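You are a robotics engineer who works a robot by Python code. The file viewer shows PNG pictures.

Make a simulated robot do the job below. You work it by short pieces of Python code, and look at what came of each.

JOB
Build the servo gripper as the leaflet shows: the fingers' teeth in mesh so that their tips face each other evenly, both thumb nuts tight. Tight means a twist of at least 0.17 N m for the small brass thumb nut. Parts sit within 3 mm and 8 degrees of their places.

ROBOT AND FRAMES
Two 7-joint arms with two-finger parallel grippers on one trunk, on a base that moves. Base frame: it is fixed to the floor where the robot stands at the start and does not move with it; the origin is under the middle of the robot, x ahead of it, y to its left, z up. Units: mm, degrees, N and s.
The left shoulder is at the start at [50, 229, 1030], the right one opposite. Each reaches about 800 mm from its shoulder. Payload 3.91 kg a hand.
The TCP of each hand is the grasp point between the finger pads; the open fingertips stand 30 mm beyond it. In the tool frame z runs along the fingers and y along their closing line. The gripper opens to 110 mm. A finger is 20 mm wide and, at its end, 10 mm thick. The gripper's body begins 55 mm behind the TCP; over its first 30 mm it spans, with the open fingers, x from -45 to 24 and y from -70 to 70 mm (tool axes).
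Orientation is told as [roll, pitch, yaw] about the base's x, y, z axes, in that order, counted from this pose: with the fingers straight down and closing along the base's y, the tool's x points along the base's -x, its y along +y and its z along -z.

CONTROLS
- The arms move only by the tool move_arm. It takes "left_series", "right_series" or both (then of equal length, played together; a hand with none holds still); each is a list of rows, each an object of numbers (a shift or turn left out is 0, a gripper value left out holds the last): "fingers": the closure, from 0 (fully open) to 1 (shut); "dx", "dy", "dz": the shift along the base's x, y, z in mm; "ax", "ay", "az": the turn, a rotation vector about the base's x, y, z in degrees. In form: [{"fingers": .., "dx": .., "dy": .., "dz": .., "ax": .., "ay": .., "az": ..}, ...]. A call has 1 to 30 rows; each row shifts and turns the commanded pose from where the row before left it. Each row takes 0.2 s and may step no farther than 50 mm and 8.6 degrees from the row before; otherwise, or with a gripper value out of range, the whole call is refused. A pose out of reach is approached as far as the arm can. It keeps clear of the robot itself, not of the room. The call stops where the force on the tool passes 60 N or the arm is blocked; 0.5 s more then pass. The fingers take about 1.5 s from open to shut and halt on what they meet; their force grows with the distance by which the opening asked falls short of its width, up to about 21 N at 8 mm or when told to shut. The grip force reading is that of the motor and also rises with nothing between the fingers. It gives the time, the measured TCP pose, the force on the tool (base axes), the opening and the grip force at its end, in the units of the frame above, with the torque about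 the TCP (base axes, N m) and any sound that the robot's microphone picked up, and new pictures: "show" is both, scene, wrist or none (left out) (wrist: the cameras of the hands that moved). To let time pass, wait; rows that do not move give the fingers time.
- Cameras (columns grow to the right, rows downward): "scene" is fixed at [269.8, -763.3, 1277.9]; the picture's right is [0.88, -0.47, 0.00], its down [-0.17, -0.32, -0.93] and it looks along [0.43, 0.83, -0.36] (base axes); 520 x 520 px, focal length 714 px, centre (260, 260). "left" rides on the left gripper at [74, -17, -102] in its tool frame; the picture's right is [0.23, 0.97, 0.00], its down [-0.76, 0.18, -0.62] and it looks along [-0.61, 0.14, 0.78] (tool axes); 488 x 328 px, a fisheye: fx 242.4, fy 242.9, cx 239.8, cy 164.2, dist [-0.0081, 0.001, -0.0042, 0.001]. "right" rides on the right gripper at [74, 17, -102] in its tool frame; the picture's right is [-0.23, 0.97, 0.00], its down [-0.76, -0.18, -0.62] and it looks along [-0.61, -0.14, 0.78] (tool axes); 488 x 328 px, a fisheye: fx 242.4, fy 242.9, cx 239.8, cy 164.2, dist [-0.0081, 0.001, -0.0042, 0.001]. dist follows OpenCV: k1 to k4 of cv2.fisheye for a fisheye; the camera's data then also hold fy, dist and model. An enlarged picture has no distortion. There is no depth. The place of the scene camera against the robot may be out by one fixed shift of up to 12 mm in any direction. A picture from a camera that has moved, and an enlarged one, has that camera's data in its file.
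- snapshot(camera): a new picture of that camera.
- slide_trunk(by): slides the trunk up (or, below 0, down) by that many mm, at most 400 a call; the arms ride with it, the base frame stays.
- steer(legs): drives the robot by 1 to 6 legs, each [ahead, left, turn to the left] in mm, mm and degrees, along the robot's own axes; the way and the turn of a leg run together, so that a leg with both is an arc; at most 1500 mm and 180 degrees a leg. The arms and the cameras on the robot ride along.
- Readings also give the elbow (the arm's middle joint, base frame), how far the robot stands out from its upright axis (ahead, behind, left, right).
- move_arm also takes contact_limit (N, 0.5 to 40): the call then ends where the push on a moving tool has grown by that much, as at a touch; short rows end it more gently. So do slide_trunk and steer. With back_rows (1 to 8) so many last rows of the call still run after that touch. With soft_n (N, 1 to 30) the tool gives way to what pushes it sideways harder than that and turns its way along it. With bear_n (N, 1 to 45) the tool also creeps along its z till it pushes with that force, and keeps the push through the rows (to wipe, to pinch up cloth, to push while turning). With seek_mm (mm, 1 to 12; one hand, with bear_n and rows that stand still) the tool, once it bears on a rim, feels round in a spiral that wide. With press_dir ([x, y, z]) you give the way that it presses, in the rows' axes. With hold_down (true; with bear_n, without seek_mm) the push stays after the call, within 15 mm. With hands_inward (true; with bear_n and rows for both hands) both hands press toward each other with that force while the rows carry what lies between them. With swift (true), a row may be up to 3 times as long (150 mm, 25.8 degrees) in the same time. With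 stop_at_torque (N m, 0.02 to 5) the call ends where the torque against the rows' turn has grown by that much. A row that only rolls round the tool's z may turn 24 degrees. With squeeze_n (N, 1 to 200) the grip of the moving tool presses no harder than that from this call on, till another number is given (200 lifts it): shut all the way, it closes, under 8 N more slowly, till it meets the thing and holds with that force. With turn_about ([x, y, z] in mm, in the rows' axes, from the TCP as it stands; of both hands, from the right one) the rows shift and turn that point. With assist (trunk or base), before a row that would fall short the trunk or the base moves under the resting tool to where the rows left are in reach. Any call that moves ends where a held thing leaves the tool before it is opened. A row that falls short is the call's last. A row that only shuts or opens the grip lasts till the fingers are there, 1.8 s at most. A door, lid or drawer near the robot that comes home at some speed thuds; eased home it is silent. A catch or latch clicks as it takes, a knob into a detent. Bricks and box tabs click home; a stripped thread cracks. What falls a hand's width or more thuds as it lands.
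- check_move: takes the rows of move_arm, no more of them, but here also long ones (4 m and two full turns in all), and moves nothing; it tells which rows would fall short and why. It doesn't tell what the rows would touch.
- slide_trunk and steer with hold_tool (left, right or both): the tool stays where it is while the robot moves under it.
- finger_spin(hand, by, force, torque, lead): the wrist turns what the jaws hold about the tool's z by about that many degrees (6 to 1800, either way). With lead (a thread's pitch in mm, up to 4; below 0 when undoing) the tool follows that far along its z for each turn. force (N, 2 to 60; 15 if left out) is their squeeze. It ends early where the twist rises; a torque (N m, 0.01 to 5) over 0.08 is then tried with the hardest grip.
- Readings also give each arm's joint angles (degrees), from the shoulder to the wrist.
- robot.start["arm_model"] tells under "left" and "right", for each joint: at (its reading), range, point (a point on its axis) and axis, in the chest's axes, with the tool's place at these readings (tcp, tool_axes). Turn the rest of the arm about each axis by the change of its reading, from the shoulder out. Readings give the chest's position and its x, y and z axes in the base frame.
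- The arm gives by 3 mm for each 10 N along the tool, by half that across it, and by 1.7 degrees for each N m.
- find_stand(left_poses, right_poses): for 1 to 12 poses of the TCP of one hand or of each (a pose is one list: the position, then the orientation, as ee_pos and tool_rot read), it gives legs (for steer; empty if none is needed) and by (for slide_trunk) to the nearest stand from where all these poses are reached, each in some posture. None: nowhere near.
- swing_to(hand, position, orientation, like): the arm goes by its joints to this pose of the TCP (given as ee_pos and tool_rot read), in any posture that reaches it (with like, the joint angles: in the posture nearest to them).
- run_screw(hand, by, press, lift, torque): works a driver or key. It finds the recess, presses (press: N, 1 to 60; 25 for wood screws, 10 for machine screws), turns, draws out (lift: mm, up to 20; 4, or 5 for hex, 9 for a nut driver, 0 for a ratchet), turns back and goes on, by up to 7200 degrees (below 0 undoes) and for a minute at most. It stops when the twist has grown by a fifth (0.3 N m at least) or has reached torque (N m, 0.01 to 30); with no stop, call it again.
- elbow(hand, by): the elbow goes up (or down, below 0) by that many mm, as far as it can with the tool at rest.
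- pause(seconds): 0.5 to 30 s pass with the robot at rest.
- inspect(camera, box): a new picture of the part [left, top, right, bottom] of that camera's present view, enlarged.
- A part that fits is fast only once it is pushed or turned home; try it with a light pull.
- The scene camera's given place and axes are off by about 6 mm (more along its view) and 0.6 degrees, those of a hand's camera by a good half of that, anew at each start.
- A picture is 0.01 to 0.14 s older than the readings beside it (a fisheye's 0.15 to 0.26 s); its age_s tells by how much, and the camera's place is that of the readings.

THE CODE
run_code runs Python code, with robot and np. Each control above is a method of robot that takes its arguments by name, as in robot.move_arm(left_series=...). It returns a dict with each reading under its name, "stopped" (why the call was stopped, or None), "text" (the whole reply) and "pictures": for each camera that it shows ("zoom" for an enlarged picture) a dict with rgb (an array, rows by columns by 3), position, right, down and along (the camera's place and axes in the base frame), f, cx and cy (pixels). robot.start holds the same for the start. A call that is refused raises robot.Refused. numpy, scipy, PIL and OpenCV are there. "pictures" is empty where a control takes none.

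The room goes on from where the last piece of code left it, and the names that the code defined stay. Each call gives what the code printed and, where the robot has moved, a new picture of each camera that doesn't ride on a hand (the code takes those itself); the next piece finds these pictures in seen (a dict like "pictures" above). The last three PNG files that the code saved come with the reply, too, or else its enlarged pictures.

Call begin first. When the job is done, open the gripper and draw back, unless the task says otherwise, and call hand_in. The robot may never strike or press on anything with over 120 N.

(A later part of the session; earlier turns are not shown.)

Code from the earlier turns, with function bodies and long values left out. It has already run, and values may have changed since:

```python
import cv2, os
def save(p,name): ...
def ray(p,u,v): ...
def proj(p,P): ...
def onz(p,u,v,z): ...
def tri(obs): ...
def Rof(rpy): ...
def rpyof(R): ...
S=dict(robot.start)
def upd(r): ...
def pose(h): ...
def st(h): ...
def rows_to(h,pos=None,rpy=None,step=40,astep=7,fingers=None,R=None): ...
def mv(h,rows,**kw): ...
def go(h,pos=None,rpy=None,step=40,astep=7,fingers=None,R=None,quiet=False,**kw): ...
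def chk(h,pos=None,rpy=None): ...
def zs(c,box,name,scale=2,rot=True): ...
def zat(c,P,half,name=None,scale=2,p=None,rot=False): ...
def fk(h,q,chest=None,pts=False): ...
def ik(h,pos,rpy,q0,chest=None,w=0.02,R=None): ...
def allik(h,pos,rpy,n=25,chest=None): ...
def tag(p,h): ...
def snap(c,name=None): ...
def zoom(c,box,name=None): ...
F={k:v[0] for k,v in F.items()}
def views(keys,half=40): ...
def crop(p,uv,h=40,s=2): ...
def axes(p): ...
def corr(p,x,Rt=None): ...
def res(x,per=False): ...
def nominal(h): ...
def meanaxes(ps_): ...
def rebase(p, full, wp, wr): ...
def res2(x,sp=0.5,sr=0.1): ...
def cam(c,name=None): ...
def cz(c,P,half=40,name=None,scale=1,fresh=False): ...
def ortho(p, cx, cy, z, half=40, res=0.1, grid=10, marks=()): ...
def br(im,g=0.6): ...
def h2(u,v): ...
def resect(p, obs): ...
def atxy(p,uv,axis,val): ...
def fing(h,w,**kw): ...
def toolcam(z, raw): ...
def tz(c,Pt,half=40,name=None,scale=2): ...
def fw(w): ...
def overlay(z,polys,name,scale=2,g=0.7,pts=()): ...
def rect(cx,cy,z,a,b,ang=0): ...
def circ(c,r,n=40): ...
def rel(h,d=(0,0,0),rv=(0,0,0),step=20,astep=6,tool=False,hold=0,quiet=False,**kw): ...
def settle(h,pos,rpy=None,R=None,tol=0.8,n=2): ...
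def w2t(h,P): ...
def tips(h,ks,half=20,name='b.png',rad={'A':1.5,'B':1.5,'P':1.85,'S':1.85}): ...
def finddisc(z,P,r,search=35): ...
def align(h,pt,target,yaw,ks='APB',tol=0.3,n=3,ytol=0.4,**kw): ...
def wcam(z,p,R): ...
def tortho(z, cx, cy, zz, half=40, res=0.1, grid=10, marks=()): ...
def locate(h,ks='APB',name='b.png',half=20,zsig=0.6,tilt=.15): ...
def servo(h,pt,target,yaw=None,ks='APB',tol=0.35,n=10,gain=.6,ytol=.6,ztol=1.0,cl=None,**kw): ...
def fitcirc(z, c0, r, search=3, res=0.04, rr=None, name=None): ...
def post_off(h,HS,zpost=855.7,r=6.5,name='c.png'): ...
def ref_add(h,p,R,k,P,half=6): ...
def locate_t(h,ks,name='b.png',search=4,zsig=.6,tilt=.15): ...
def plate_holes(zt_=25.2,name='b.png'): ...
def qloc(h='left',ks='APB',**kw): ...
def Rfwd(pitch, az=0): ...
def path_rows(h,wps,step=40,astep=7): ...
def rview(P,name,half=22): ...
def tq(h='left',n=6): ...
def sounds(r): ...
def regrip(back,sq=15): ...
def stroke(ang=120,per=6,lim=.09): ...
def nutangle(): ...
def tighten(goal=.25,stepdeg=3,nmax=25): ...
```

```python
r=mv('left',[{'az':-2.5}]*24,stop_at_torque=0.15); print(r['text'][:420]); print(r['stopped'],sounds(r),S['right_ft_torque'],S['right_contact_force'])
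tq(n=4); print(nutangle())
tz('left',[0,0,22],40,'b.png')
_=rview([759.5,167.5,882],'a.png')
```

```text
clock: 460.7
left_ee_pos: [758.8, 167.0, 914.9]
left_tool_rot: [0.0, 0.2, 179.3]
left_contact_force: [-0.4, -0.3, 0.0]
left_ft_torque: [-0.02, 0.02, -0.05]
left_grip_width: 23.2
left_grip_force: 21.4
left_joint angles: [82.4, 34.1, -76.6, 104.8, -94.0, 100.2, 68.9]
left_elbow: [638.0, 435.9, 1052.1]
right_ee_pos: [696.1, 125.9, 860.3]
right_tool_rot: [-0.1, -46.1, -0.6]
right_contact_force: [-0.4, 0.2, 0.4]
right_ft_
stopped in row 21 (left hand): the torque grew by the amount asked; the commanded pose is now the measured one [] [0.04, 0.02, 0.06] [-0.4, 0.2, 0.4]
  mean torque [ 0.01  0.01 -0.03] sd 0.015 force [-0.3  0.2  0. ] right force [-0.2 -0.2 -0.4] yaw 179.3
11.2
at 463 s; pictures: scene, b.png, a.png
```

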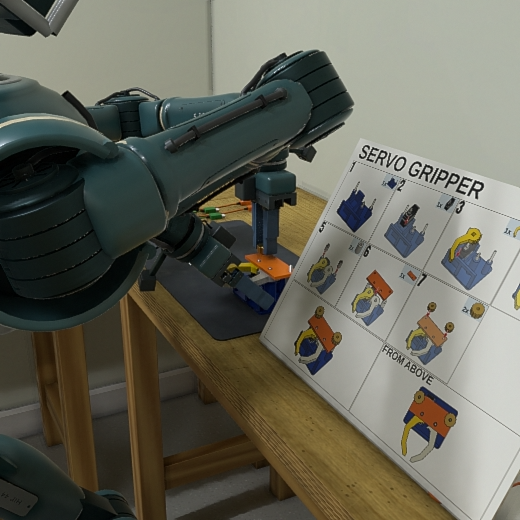

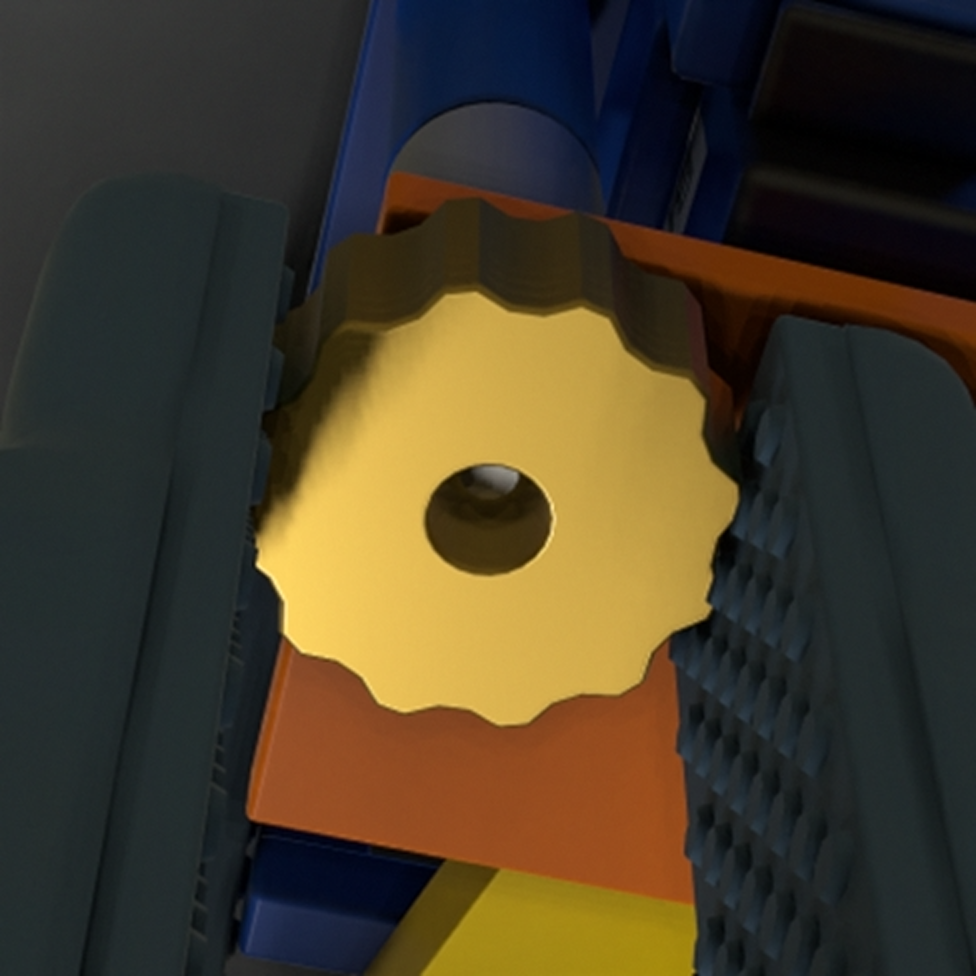

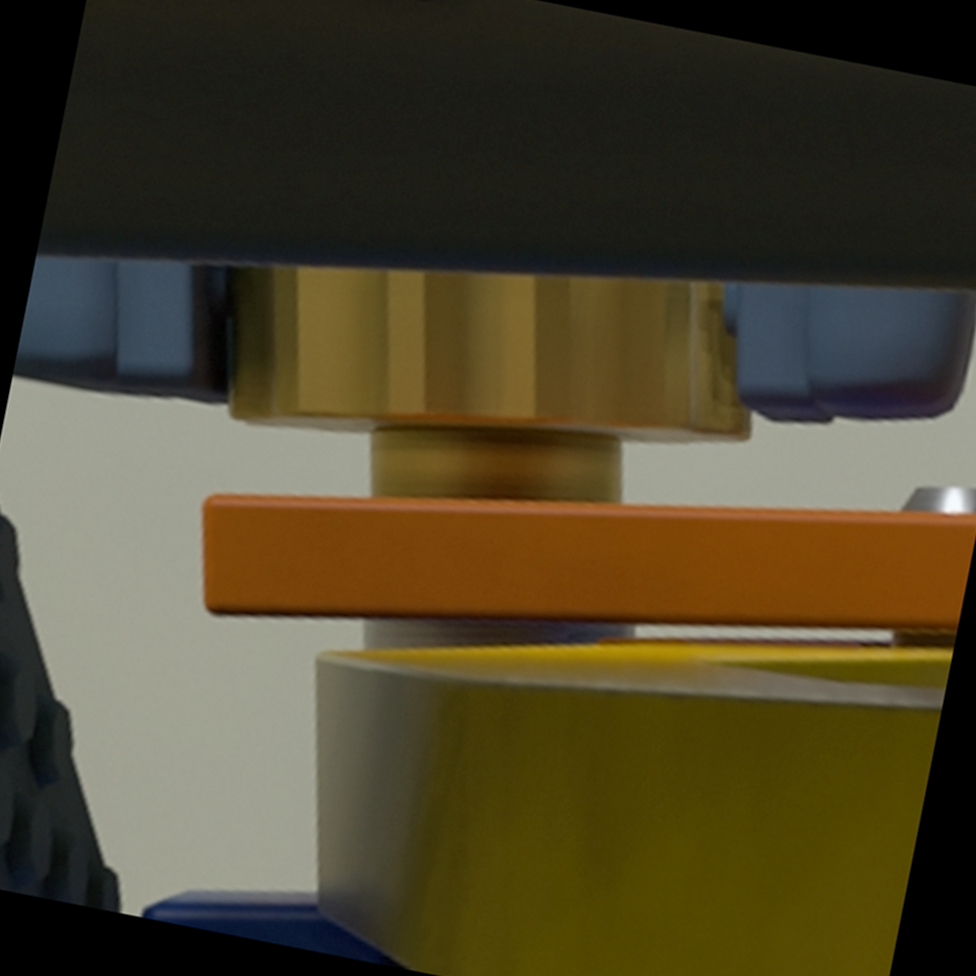

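```python
tighten(.21,2,6)
tz('left',[0,0,22],40,'b.png')
```

```text
0 yaw 177.4 Tz [0.11, 0.07, 0.07, 0.08] 0.082 F [-0.7, -0.7, -0.1] w 23.2 nut 11.1 RT [-0.01, 0.01, -0.08] None []
1 yaw 175.4 Tz [0.11, 0.01, 0.07, 0.12] 0.078 F [-0.2, -1.0, -0.7] w 23.2 nut 10.7 RT [0.04, 0.01, -0.04] None []
2 yaw 173.5 Tz [0.09, 0.08, 0.07, 0.06] 0.075 F [-0.7, 0.0, 0.5] w 23.2 nut 10.9 RT [-0.03, -0.01, -0.08] None []
3 yaw 171.5 Tz [0.1, 0.05, 0.07, 0.05] 0.068 F [-0.1, -0.3, -0.2] w 23.2 nut 10.4 RT [-0.02, 0.05, -0.12] None []
4 yaw 169.3 Tz [0.11, 0.06, 0.06, 0.08] 0.078 F [-0.7, 0.4, -0.2] w 23.2 nut 10.2 RT [-0.02, -0.03, -0.13] None []
5 yaw 167.2 Tz [0.12, 0.08, 0.06, 0.07] 0.082 F [-0.5, 0.5, 0.5] w 23.2 nut 10.2 RT [-0.02, 0.02, -0.12] None []
at 478 s; pictures: scene, b.png
```

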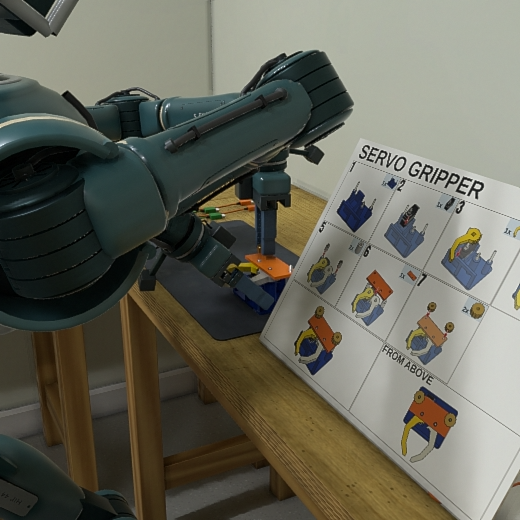

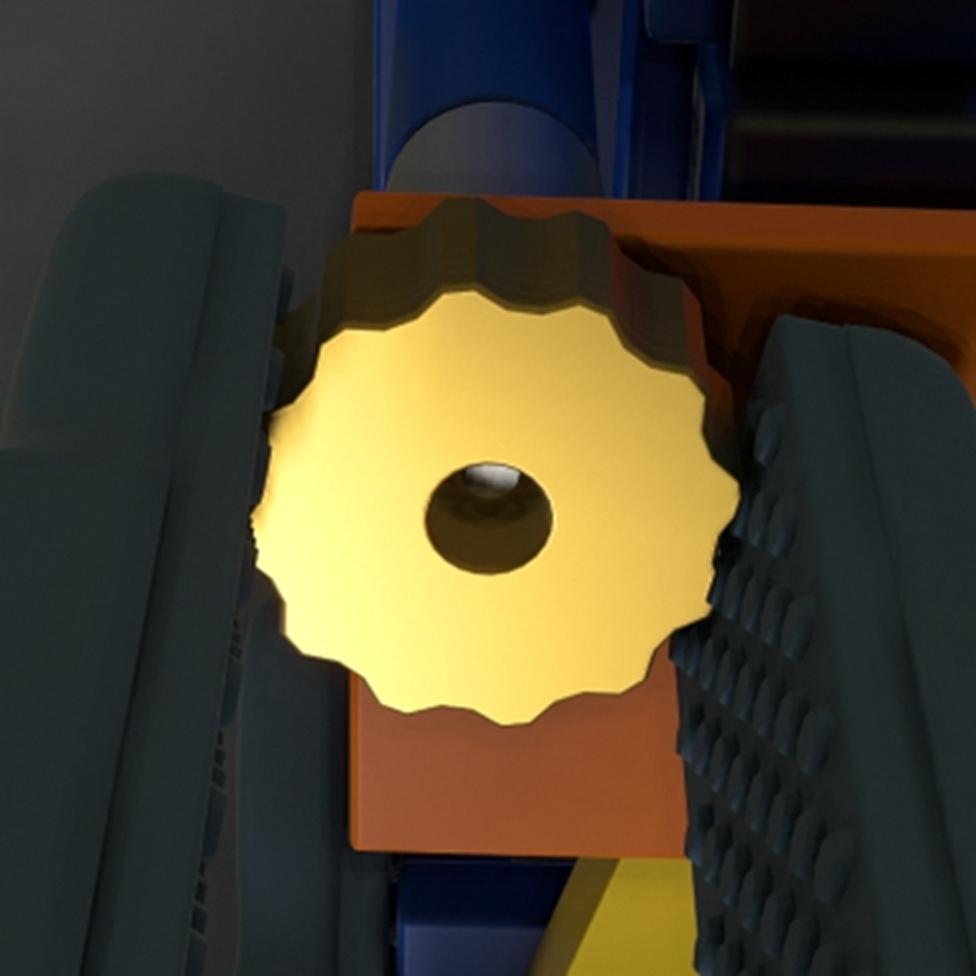

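```python
a0=(nutangle(),S['left_tool_rot'][2])
r=upd(robot.finger_spin(hand='left',by=90,force=21,torque=0.25,lead=0.8)); print(r['text'])
print(a0,nutangle(),S['left_tool_rot'][2])
tz('left',[0,0,22],40,'b.png')
_=rview([759.5,167.5,882],'a.png')
```

```text
clock: 485.5
left_ee_pos: [758.8, 166.7, 914.9]
left_tool_rot: [-0.3, 0.0, 77.3]
left_contact_force: [0.2, 0.2, 0.1]
left_mean force: [0.13, 0.19, 0.11]
left_ft_torque: [0.03, 0.01, 0.0]
left_grip_width: 36.1
left_grip_force: 0.0
left_joint angles: [80.8, 33.8, -74.9, 104.8, -95.1, 101.4, -33.2]
left_elbow: [637.1, 435.8, 1046.9]
right_ee_pos: [696.2, 126.0, 860.3]
right_tool_rot: [-0.1, -46.1, -0.6]
right_contact_force: [0.9, 1.0, 0.1]
right_mean force: [0.0, -0.01, 0.06]
right_ft_torque: [-0.03, 0.0, -0.01]
right_grip_width: 91.9
right_grip_force: 11.8
right_joint angles: [106.4, -11.6, -117.8, 112.6, -124.7, 84.3, -46.3]
right_elbow: [662.7, -103.2, 1159.7]
trunk travel left (down, up): [-303.0, 200.0]
robot x, y, heading: [319.6, 48.1, 0.0]
stands out: [498.0, 295.0, 450.0, 295.0]
chest position: [321.0, 51.0, 1083.4]
chest axes: [[1.0, -0.0015, 0.0], [0.0015, 1.0, 0.0], [0.0, 0.0, 1.0]]
fingers rolled: 90.0
strokes: 2
(10.1, 167.2) 17.5 77.3
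at 486 s; pictures: scene, b.png, a.png
```

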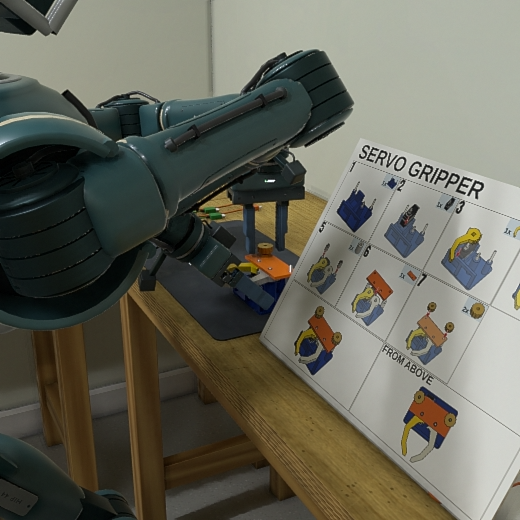

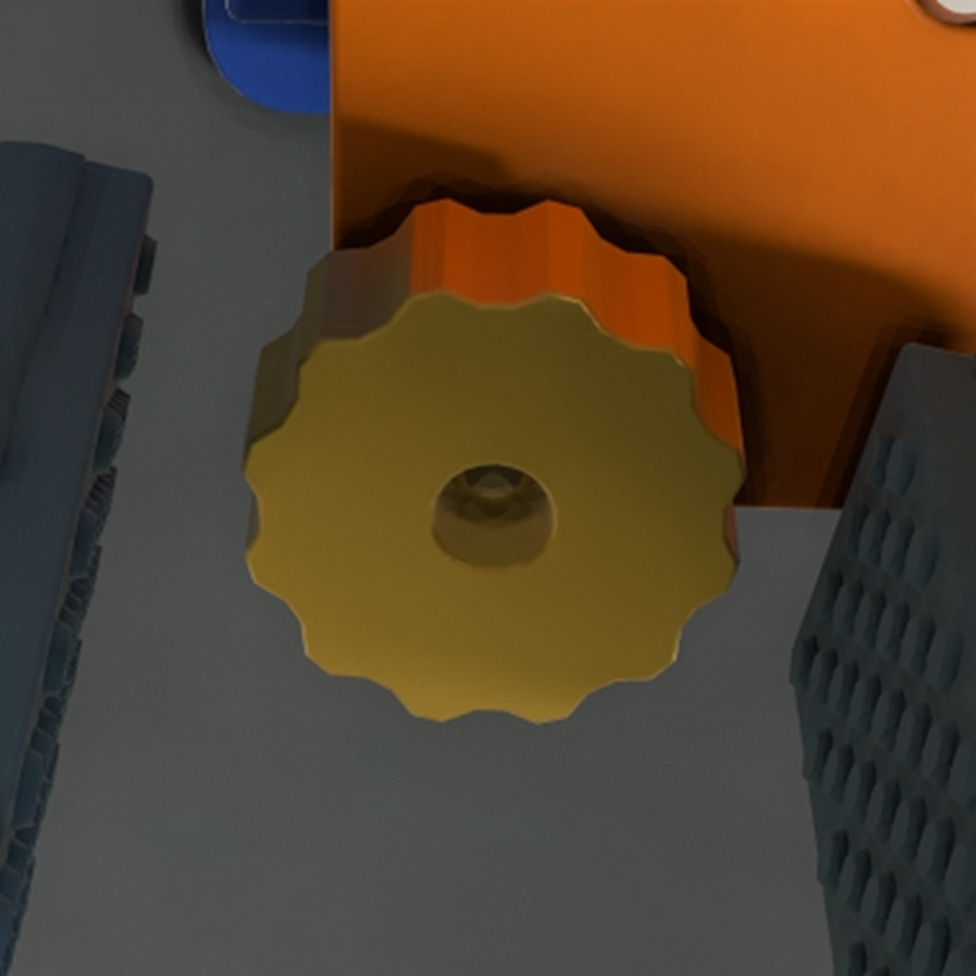

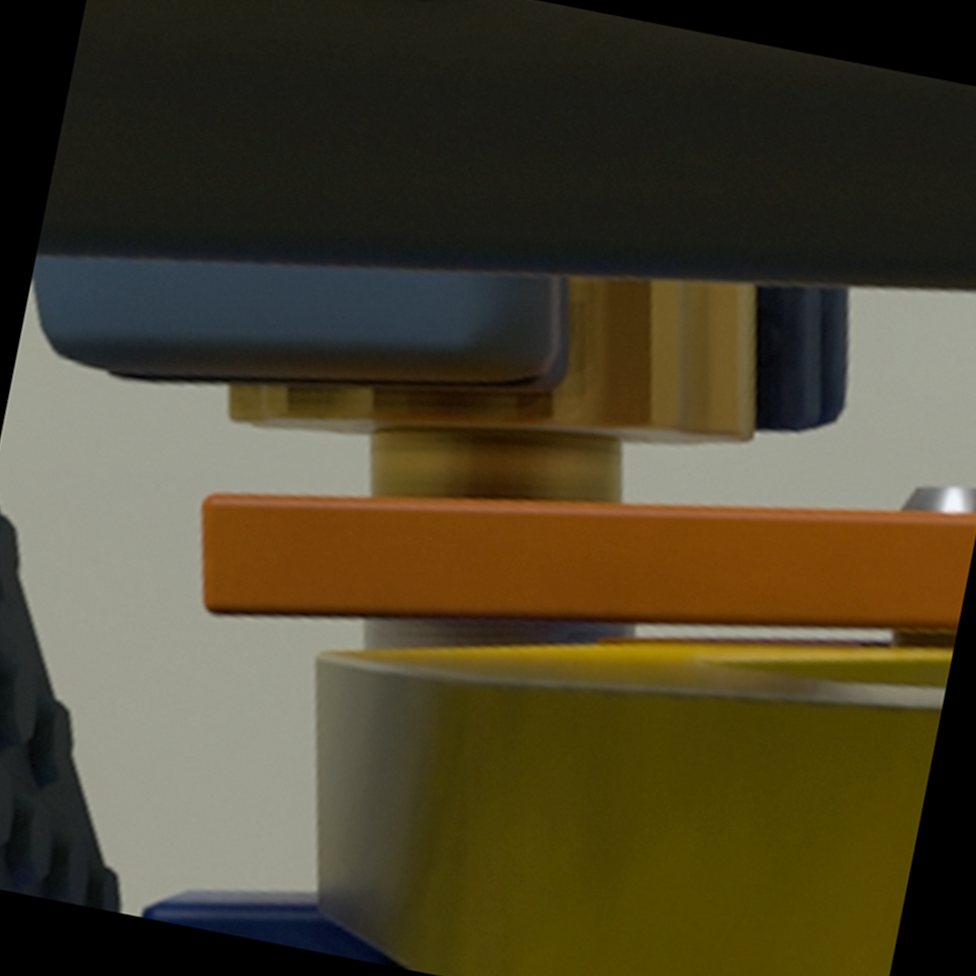

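```python
def nutangle(ztop=892.2):
    # lobe direction in the tool frame, CCW from above, 0..30; 15 = two lobes on each pad
    zc=pose('left')[0][2]-ztop; z=tz('left',[0,0,zc],40)
    c,_,_=fitcirc(z,[0,0,zc],3.15,search=2.5)
    t=np.radians(np.r_[np.arange(120,240,1.),np.arange(-60,60,1.)])
    def sm(r):
        P=np.stack([c[0]+r*np.cos(t),c[1]-r*np.sin(t),np.full(len(t),zc)],1); uv=proj(z,P).astype(np.float32)
        return cv2.remap(z['rgb'].astype(np.float32),uv[:,:1].copy(),uv[:,1:].copy(),cv2.INTER_LINEAR)[:,0]
    s=-np.minimum(np.abs(sm(12.0)-sm(10.6)).sum(1),50)
    return round(float(np.degrees(np.angle(((s-s.mean())*np.exp(12j*t)).sum()))/12%30),1)
a=nutangle(); print(a)
turn=a-15+180
rel('left',[0,0,0],[0,0,turn/2],astep=8); rel('left',[0,0,0],[0,0,turn/2],astep=8,hold=2); print(nutangle())
mv('left',[{'fingers':1.0}],squeeze_n=200); upd(robot.pause(seconds=.5)); st('left'); print(nutangle())
tighten(.21,2,5)
tz('left',[0,0,22],40,'b.png')
```

```text
27.2
left t 488.5 pos [759.1, 167.3, 914.9] rot [0.0, 0.1, 173.4] F [-0.3, -0.9, 0.0] T [-0.04, 0.03, 0.0] w 36.1 gf 0.1 stop None
left t 491.5 pos [759.6, 166.1, 913.8] rot [0.1, 0.1, -90.5] F [0.8, 0.0, 0.4] T [0.01, 0.02, 0.0] w 36.1 gf 0.0 stop None
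15.2
left t 492.8 pos [759.5, 166.1, 913.7] rot [0.0, 0.1, -90.6] F [1.0, 0.3, -0.1] T [0.02, 0.01, -0.02] w 23.1 gf 20.8 stop None
15.2
0 yaw -92.3 Tz [0.06, 0.1, 0.05, 0.05] 0.065 F [0.3, -0.7, -0.1] w 22.8 nut 16.5 RT [-0.01, 0.01, 0.03] None []
1 yaw -94.2 Tz [0.09, 0.1, 0.08, 0.04] 0.078 F [-0.4, -1.1, -0.2] w 23.2 nut 17.7 RT [-0.01, -0.03, -0.05] None []
2 yaw -96.4 Tz [0.08, 0.04, 0.06, 0.06] 0.06 F [-1.0, -0.2, 0.0] w 23.2 nut 18.8 RT [-0.02, 0.01, -0.12] None []
3 yaw -98.3 Tz [0.11, 0.06, 0.08, 0.09] 0.085 F [-0.5, -0.1, -0.7] w 23.2 nut 19.9 RT [0.02, -0.02, -0.12] None []
4 yaw -100.6 Tz [0.1, 0.07, 0.06, 0.06] 0.073 F [-0.7, 0.5, -0.9] w 23.2 nut 20.7 RT [0.02, 0.0, -0.14] None []
at 506 s; pictures: scene, b.png
```

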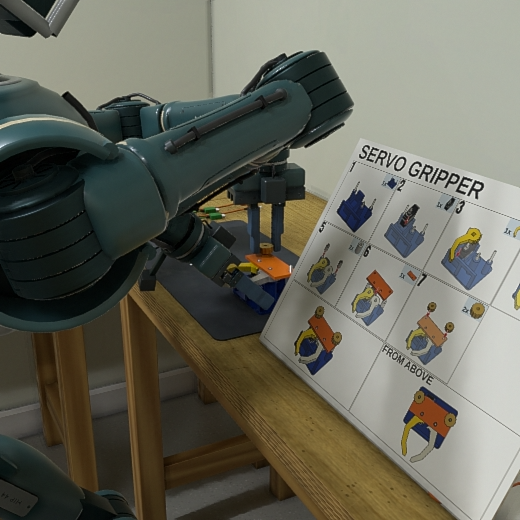

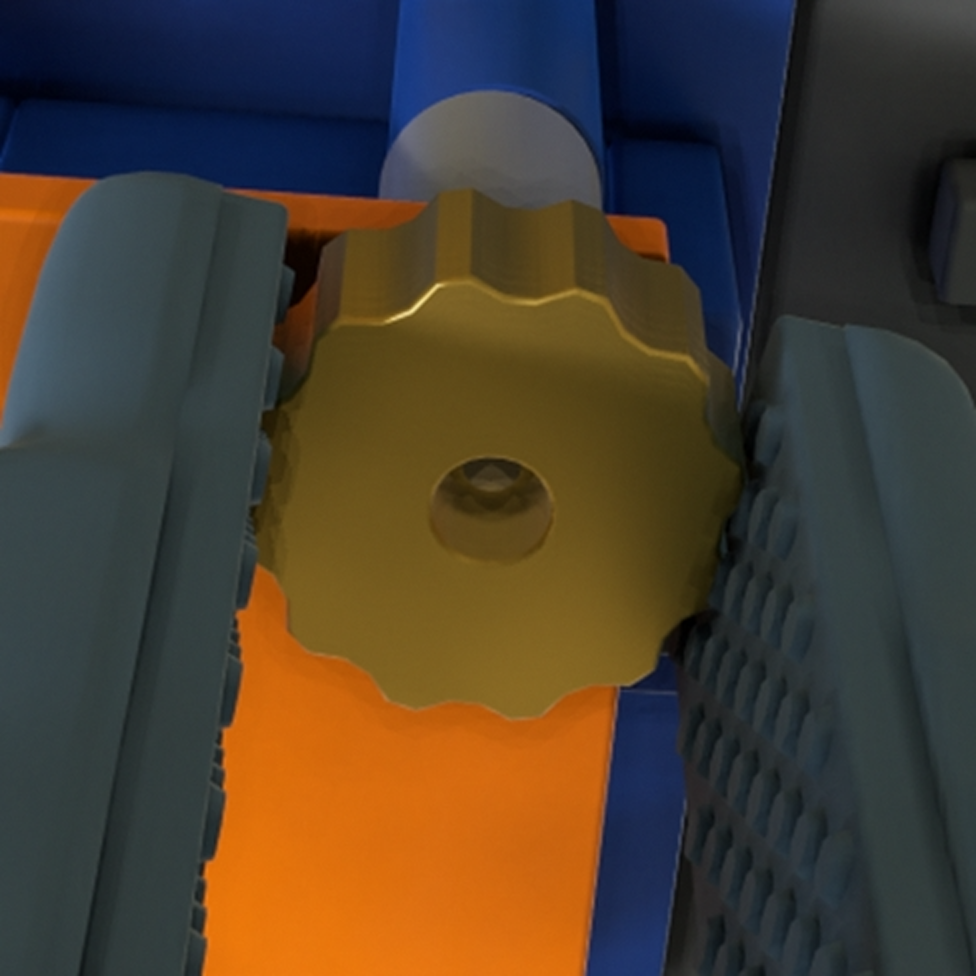

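```python
def nutbase(ks='BP',ztop=892.2):
    p,R=qloc('left',ks); a=nutangle(ztop); y=rpyof(R)[2]%360
    return round((a+y)%30,1),a,round(y,1)
def reset_to(yaw,ks='BP'):
    mv('left',[{'fingers':fw(34)}])
    cur=S['left_tool_rot'][2]%360; a=nutangle(); d=a-15; d+=30*round((yaw-cur-d)/30)
    rel('left',[0,0,0],[0,0,d],astep=8,hold=3,quiet=True)
reset_to(185); print('open',nutbase())
mv('left',[{'fingers':1.0}],squeeze_n=200); upd(robot.pause(seconds=1)); st('left')
r=mv('left',[{'az':-2.}]*14,stop_at_torque=0.2); print(r['stopped'],sounds(r),S['left_tool_rot'],S['left_ft_torque'],S['right_ft_torque'],S['left_grip_width'])
print('held',nutangle())
reset_to(185); print('open',nutbase())
```

```text
open (np.float64(11.3), 15.8, np.float64(175.5))
left t 511.1 pos [758.7, 166.4, 914.8] rot [-0.4, -0.1, 175.4] F [-0.6, -1.7, -0.4] T [-0.02, 0.02, 0.01] w 22.9 gf 21.2 stop None
stopped in row 6 (left hand): the torque grew by the amount asked; the commanded pose is now the measured one [] [0.0, 0.2, 165.8] [0.05, 0.0, -0.05] [0.03, -0.01, -0.06] 22.9
held 23.1
open (np.float64(9.0), 14.6, np.float64(174.4))
at 516 s; pictures: scene, b.png
```

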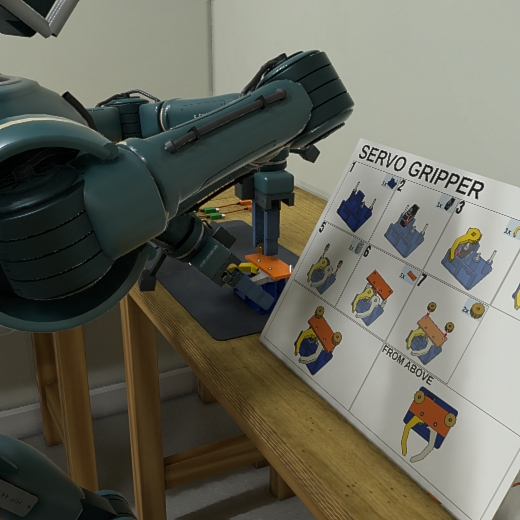

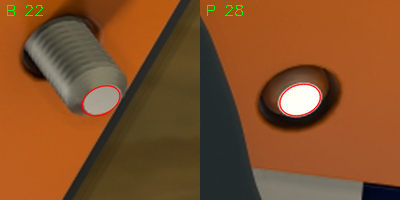

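```python
def trial(lim,per=2.,n=14,yaw=190,ks='BP'):
    reset_to(yaw); a0=nutbase(ks)
    mv('left',[{'fingers':1.0}],squeeze_n=200); upd(robot.pause(seconds=1)); y0=S['left_tool_rot'][2]
    r=mv('left',[{'az':-per}]*n,stop_at_torque=lim); T=S['left_ft_torque']; y1=S['left_tool_rot'][2]
    mv('left',[{'fingers':fw(34)}]); rel('left',[0,0,0],[0,0,(y0-y1)%360],astep=8,hold=3,quiet=True); a1=nutbase(ks)
    print('lim',lim,'|',(r['stopped'] or 'no stop')[:20],sounds(r),'hand',round((y0-y1)%360,1),'nut (mod 30)',round((a0[0]-a1[0]+3)%30-3,1),'T end',T)
for i in range(3): trial(.25)
```

```text
lim 0.25 | no stop [] hand 27.3 nut (mod 30) 5.2 T end [0.04, 0.02, 0.18]
lim 0.25 | no stop [] hand 27.6 nut (mod 30) 4.1 T end [0.06, -0.03, 0.16]
lim 0.25 | no stop [] hand 27.6 nut (mod 30) 5.3 T end [0.01, -0.02, 0.22]
at 547 s; pictures: scene, b.png
```

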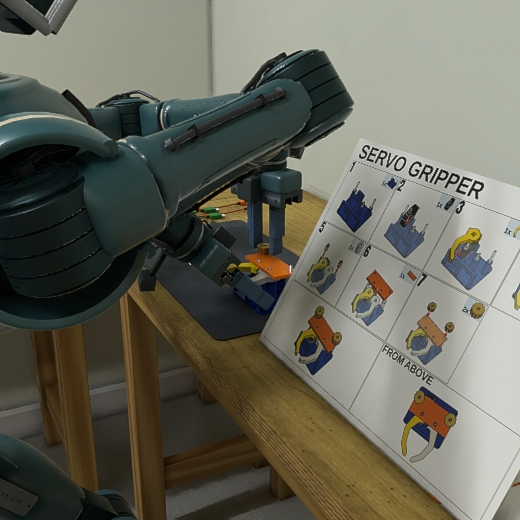

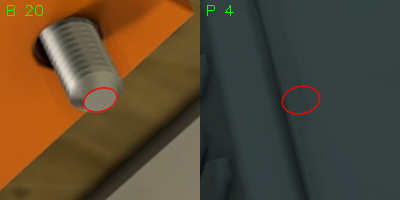

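```python
for i in range(3): trial(.3,per=2.,n=14,yaw=178)
for i in range(3): trial(.3,per=4.,n=7,yaw=178)
_=rview([759.5,167.5,882],'a.png')
```

```text
Traceback (most recent call last):
  File "code96", line 3, in nutbase
    p,R=qloc('left',ks); a=nutangle(ztop); y=rpyof(R)[2]%360
        ~~~~^^^^^^^^^^^
  File "code74", line 5, in qloc
    return (locate if isinstance(ks,str) else locate_t)(h,ks,**kw)
           ~~~~~~~~~~~~~~~~~~~~~~~~~~~~~~~~~~~~~~~~~~~~^^^^^^^^^^^
  File "code45", line 13, in locate
    s=least_squares(f,np.zeros(6)); R=Rot.from_rotvec(np.radians(s.x[3:])).as_matrix()@Rm
  File "code45", line 12, in f
    return np.r_[np.concatenate([proj(z,(P-p0-x[:3])@R)[0]-uv for z,P,uv in obs])/1.5,x[:2]/1.5,x[2]/zsig,x[3:5]/tilt,x[5]/.6]
                 ~~~~~~~~~~~~~~^^^^^^^^^^^^^^^^^^^^^^^^^^^^^^^^^^^^^^^^^^^^^^^^^^
ValueError: need at least one array to concatenate
at 548 s; pictures: scene, 1484_zoom.png, 1487_zoom.png, 1489_zoom.png
```

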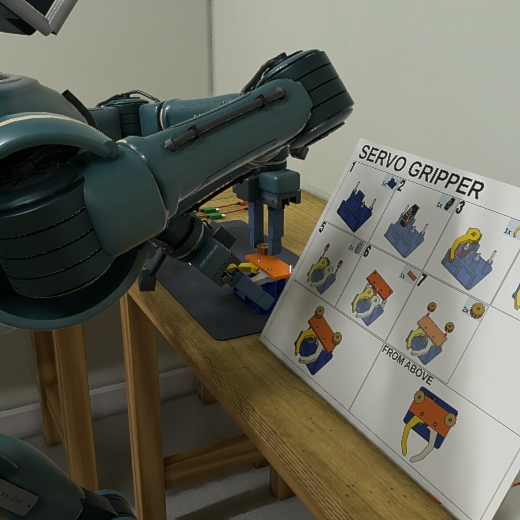

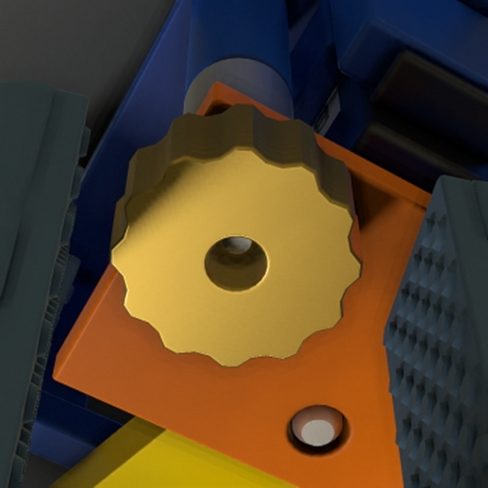

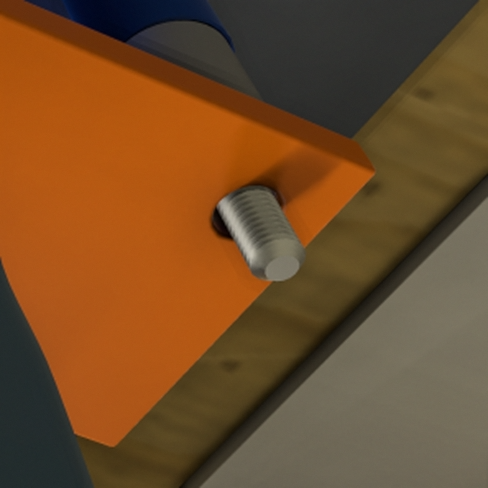

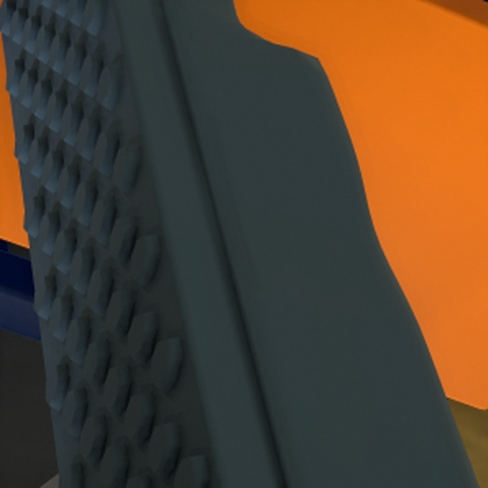

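```python
def plateangle(name=None):
    zc=pose('left')[0][2]-879.3; z=tz('left',[0,0,zc],90)
    im=tortho(z,0,0,zc,45,.1,grid=0); hs=cv2.cvtColor(im,cv2.COLOR_RGB2HSV)
    m=((hs[...,0]<15)&(hs[...,0]>4)&(hs[...,1]>120)&(hs[...,2]>45)).astype(np.uint8)*255
    m=cv2.morphologyEx(m,cv2.MORPH_OPEN,np.ones((5,5))); e=cv2.Canny(m,50,150)
    exp=(-1.0-(180+S['left_tool_rot'][2]))%90
    L=cv2.HoughLines(e,1,np.radians(.1),90); out=[]
    for rho,th in L[:200,0]:
        a=(-np.degrees(th))%90; d=(a-exp+45)%90-45
        if abs(d)<6: out.append(d)
    if name: save(np.hstack([im,np.dstack([e]*3)]),name)
    return exp+np.mean(out[:8]),np.mean(out[:8])
def nutbase(ks=None):
    a=nutangle(); pa_,d=plateangle('b.png'); return round(float((a-pa_)%30),1),a,round(float(d),1)
print(nutbase())
for i in range(3): trial(.3,per=2.,n=14,yaw=195)
for i in range(3): trial(.3,per=4.,n=7,yaw=195)
print(nutbase(),S['right_ee_pos'],S['right_tool_rot'],S['right_contact_force'])
_=rview([759.5,167.5,882],'a.png')
```

```text
(26.0, 15.1, -0.2)
lim 0.3 | no stop [] hand 27.8 nut (mod 30) 4.4 T end [0.0, -0.04, 0.19]
lim 0.3 | no stop [] hand 27.5 nut (mod 30) 4.0 T end [-0.01, 0.02, 0.2]
lim 0.3 | no stop [] hand 27.9 nut (mod 30) 3.6 T end [0.0, 0.0, 0.14]
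lim 0.3 | no stop [] hand 27.6 nut (mod 30) 1.8 T end [0.01, -0.04, 0.15]
lim 0.3 | no stop [] hand 27.6 nut (mod 30) 2.4 T end [-0.04, 0.03, 0.21]
lim 0.3 | no stop [] hand 27.8 nut (mod 30) 2.6 T end [0.0, -0.02, 0.18]
(6.6, 13.0, 0.3) [696.2, 125.9, 860.3] [-0.2, -46.1, -0.7] [-0.6, 0.8, -0.6]
at 601 s; pictures: scene, b.png, a.png
```

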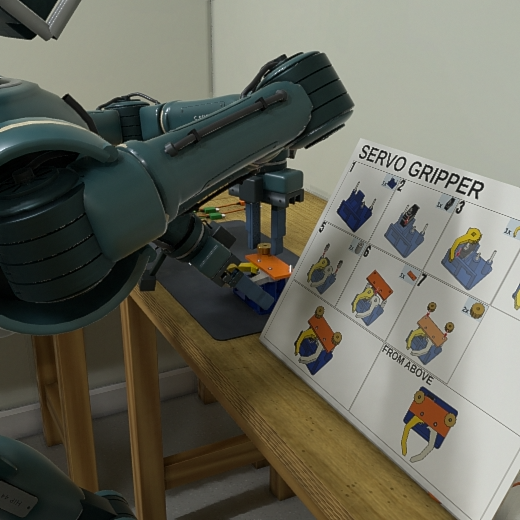

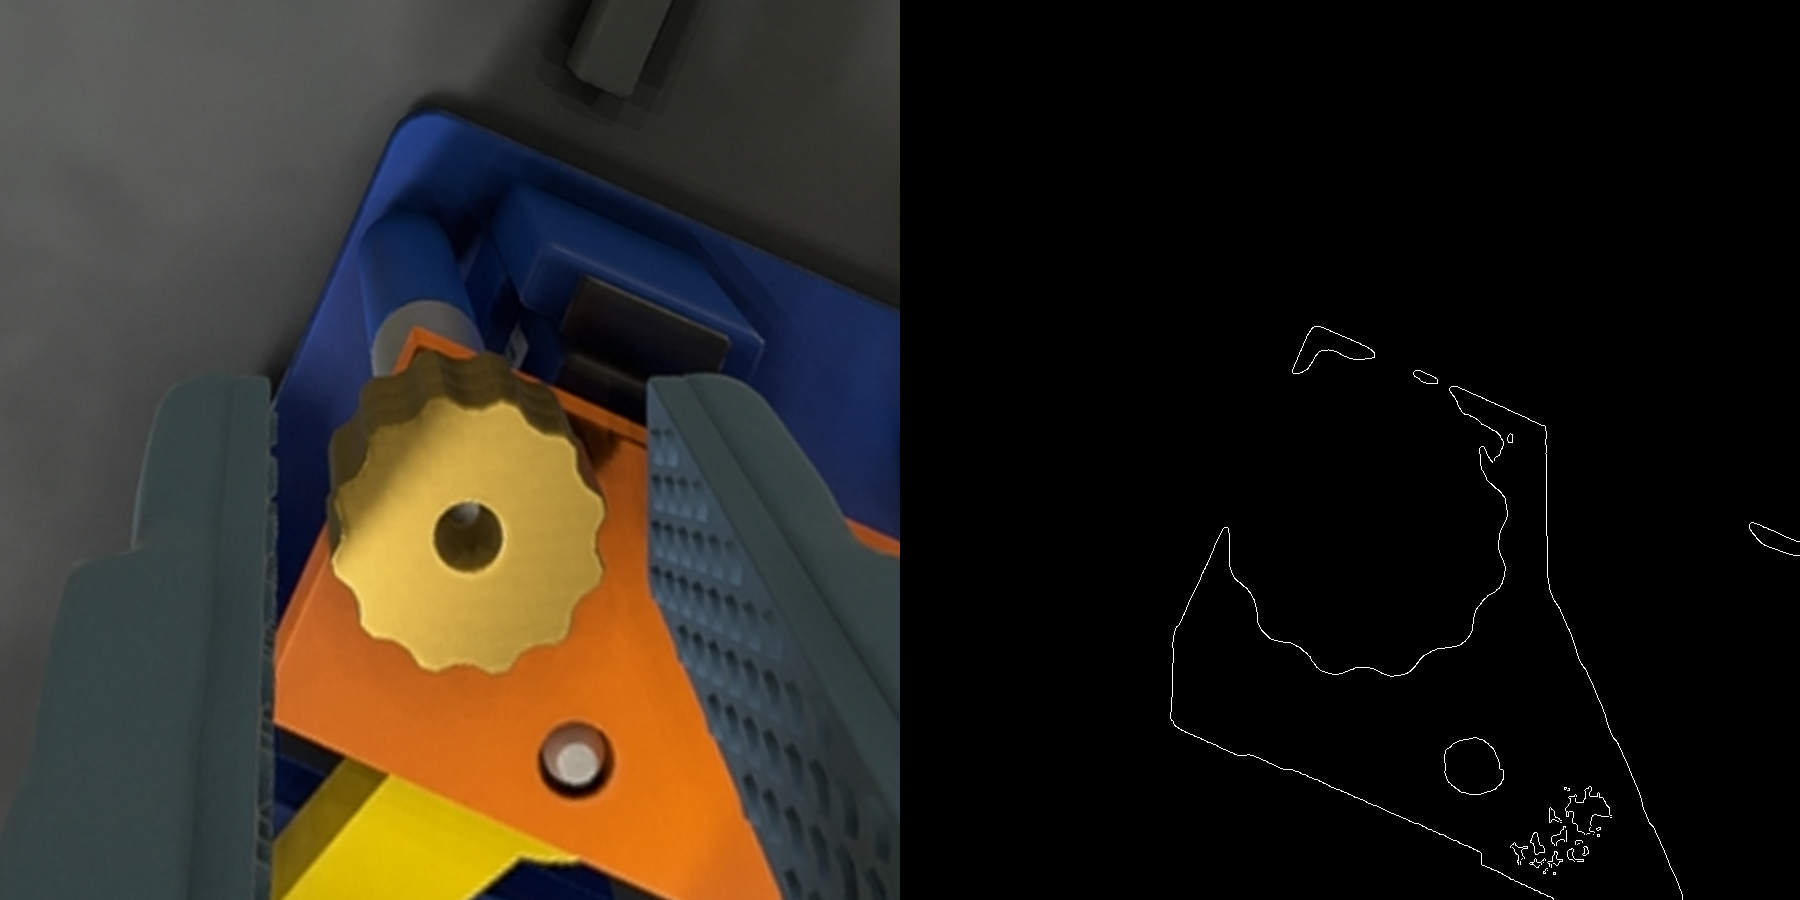

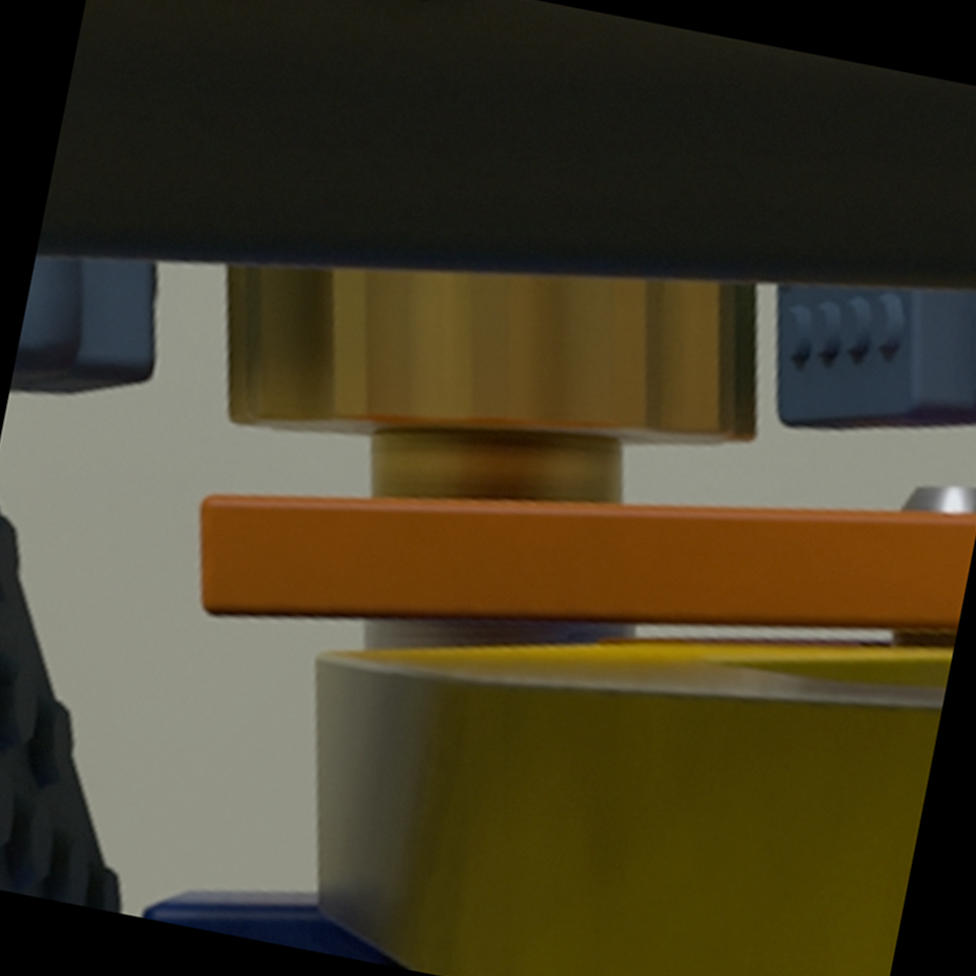

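```python
rel('left',[0,0,20],step=5); rel('left',[0,0,25],step=10)
go('left',[775.5,300,960],[0,0,190],step=25)
go('left',[775.5,445.1,920],[0,0,180],step=25,fingers=fw(44))
print(robot.check_move(right_series=[{'dy':25.}])['text'])
rel('right',[0,25,0.3],step=2,contact_limit=8,hold=2)
go('left',[775.5,445.1,880],[0,0,180],step=10); settle('left',[775.5,445.1,872],[0,0,180]); upd(robot.pause(seconds=.5))
zc=pose('left')[0][2]
zt=tz('left',[0,0,zc-835.9],40)
c,r_,_=fitcirc(zt,[0,0,zc-835.9],3.1,search=4); print(c,r_,nutangle(835.9))
save(tortho(zt,0,0,zc-835.9,20,.05,grid=5),'b.png')
cam('right','a.png'); st('right')
```

```text
left t 601.8 pos [759.5, 166.5, 935.9] rot [0.1, 0.2, -157.1] F [-0.7, -0.5, -0.3] T [-0.03, 0.0, -0.02] w 34.1 gf 0.0 stop None
left t 602.8 pos [759.9, 164.6, 959.5] rot [0.1, 0.3, -157.1] F [-0.1, -0.2, -0.7] T [0.0, 0.01, 0.02] w 34.1 gf 0.0 stop None
left t 604.4 pos [776.9, 304.0, 962.7] rot [0.2, -0.2, -170.0] F [0.0, -0.3, 0.6] T [0.01, -0.01, 0.0] w 34.1 gf 0.0 stop None
left t 606.0 pos [773.0, 445.2, 916.6] rot [0.0, 0.2, 180.0] F [-0.1, 0.1, -0.5] T [0.0, -0.03, 0.03] w 44.2 gf 0.0 stop None
every row is in reach
right t 609.2 pos [696.6, 151.4, 859.3] rot [-0.2, -46.1, -0.7] F [-0.9, -0.2, -0.4] T [-0.01, -0.01, -0.02] w 91.9 gf 12.3 stop None
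left t 610.4 pos [775.2, 443.3, 882.8] rot [-0.1, 0.1, -179.9] F [-0.6, 0.2, 0.3] T [-0.02, 0.0, -0.04] w 44.2 gf 0.1 stop None
left t 611.6 pos [775.2, 446.4, 871.9] rot [-0.1, 0.1, -180.0] F [0.0, -0.3, 0.0] T [0.01, -0.01, 0.01] w 44.2 gf 0.0 stop None
[-1.76  2.26 36.2 ] 3.18 10.2
right t 612.1 pos [696.6, 151.3, 859.3] rot [-0.2, -46.1, -0.6] F [-0.2, 0.6, 1.8] T [-0.01, 0.01, -0.05] w 91.9 gf 12.7 stop None
at 612 s; pictures: scene, b.png, a.png
```

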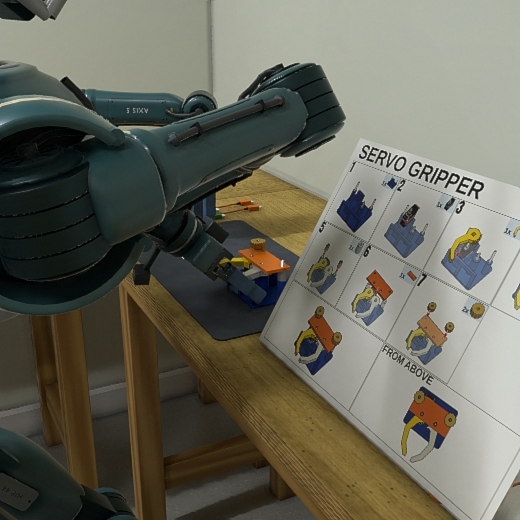

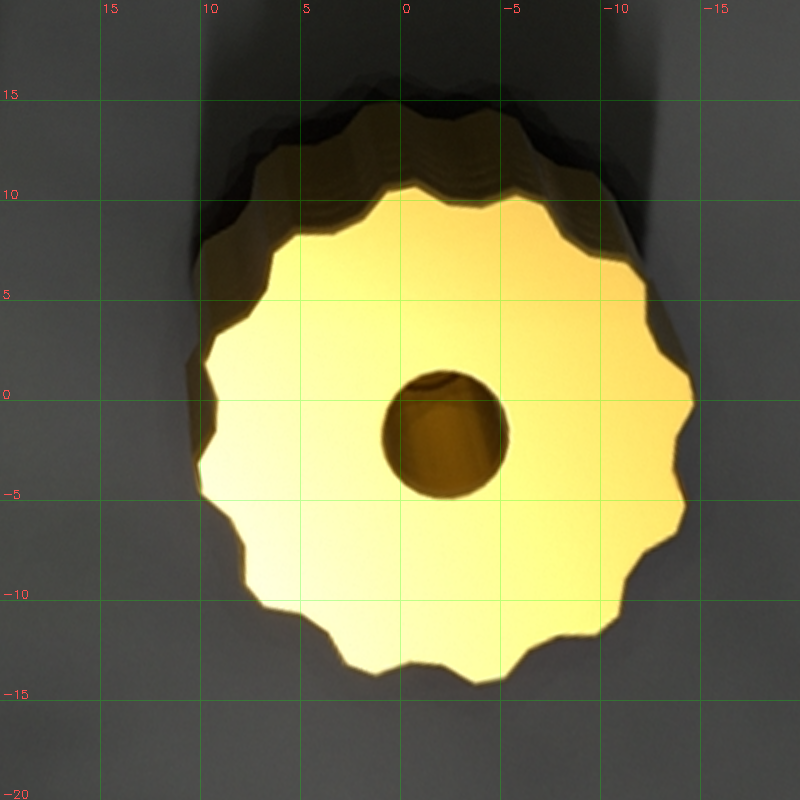

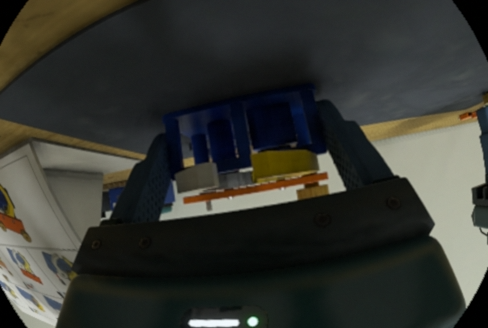

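```python
rel('left',[-1.7,2.0,zc-857.8],[0,0,-4.8],tool=True,step=3,hold=3)
for i in range(8):
    zc=pose('left')[0][2]
    zt=tz('left',[0,0,zc-835.9],45)
    c,r_,_=fitcirc(zt,[0,0,zc-835.9],3.1,search=3); print(c,r_,zc)
    if abs(c[0])<.4 and abs(c[1]-.2)<.9 and abs(zc-857.6)<1: break
    rel('left',[c[0]*.6,(c[1]-.2)*.6,(zc-857.6)*.6],tool=True,hold=3,quiet=True)
print(nutangle(835.9))
r=mv('left',[{'fingers':1.0}],squeeze_n=15); st('left')
upd(robot.pause(seconds=.5)); zg=pose('left')[0][2]
rel('left',[0,0,15],step=5); rel('left',[0,0,80],step=15,hold=3)
zt=tz('left',[0,0,zg-835.9],45)
c,r_,_=fitcirc(zt,[0,0,zg-835.9],3.1,search=3,name='a.png'); print(c,r_)
HN=np.array([c[0],c[1],c[2]+12.6])
mv('right',[{'fingers':fw(98)}]); mv('right',[{'fingers':1.0}],squeeze_n=16); upd(robot.pause(seconds=.7)); st('right')
```

```text
left t 613.8 pos [774.3, 444.1, 857.7] rot [-0.1, 0.1, 175.5] F [0.3, -0.1, 0.7] T [0.0, 0.02, 0.02] w 44.2 gf 0.1 stop None
[ 0.1  0.6 21.8] 3.2 857.7
14.9
left t 615.0 pos [774.3, 444.2, 857.8] rot [-0.1, 0.2, 175.0] F [-0.1, -0.1, -0.5] T [0.02, 0.0, 0.01] w 23.6 gf 14.1 stop None
left t 616.4 pos [774.2, 444.9, 872.2] rot [-0.1, 0.2, 175.0] F [0.1, 0.1, -0.7] T [-0.02, -0.01, 0.02] w 23.5 gf 13.7 stop None
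left t 618.3 pos [773.8, 442.6, 951.6] rot [-0.1, 0.2, 175.0] F [-0.5, 0.0, 0.3] T [0.02, 0.0, 0.01] w 23.5 gf 13.9 stop None
[ 0.22  0.34 21.9 ] 3.2
right t 620.4 pos [696.7, 151.3, 859.3] rot [-0.2, -46.1, -0.6] F [-0.1, 0.0, 0.1] T [0.01, 0.02, -0.02] w 91.9 gf 14.6 stop None
at 620 s; pictures: scene, a.png
```

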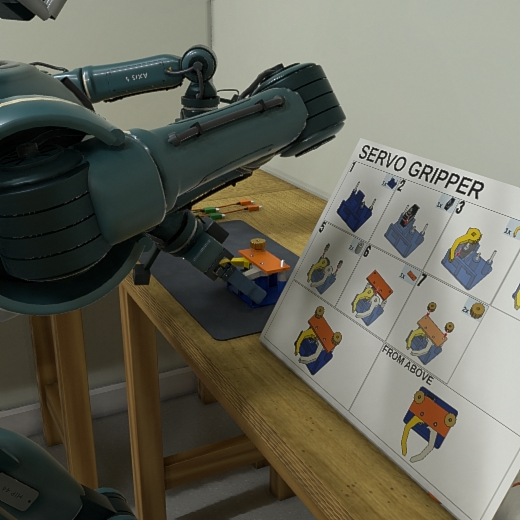

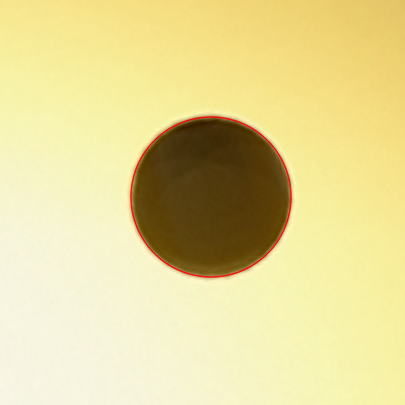

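```python
OFF=np.array([1.3,26.8,0])
go('left',[760,260,955],[0,0,180],step=30)
go('left',[775,150,950],[0,0,180],step=20); upd(robot.pause(seconds=.7))
cam('left','a.png')
p,R=locate('left','BPS'); OFF=pose('left')[0]-p; OFF[2]=0; print(OFF,rpyof(R),S['left_tool_rot'])
Bw=pose('left')[0]+pose('left')[1]@((F['B']-p)@R); print(Bw)
```

```text
left t 622.4 pos [759.2, 262.4, 954.9] rot [0.2, -0.3, -179.8] F [0.1, 0.0, -0.7] T [-0.02, 0.01, -0.01] w 23.5 gf 13.7 stop None
left t 623.9 pos [776.6, 148.0, 950.3] rot [-0.3, 0.1, -179.8] F [-0.2, 0.9, -0.8] T [-0.02, 0.0, 0.04] w 23.5 gf 13.6 stop None
located [777.8  125.23 949.73] [  -0.26    0.14 -179.68] d [ 2.8   3.73 -0.47] res px [-0.3 -0.5]
[-1.5  23.07  0.  ] [  -0.26    0.14 -179.68] [-0.2, 0.1, -179.8]
[754.81 105.01 888.93]
at 625 s; pictures: scene, a.png, b.png
```

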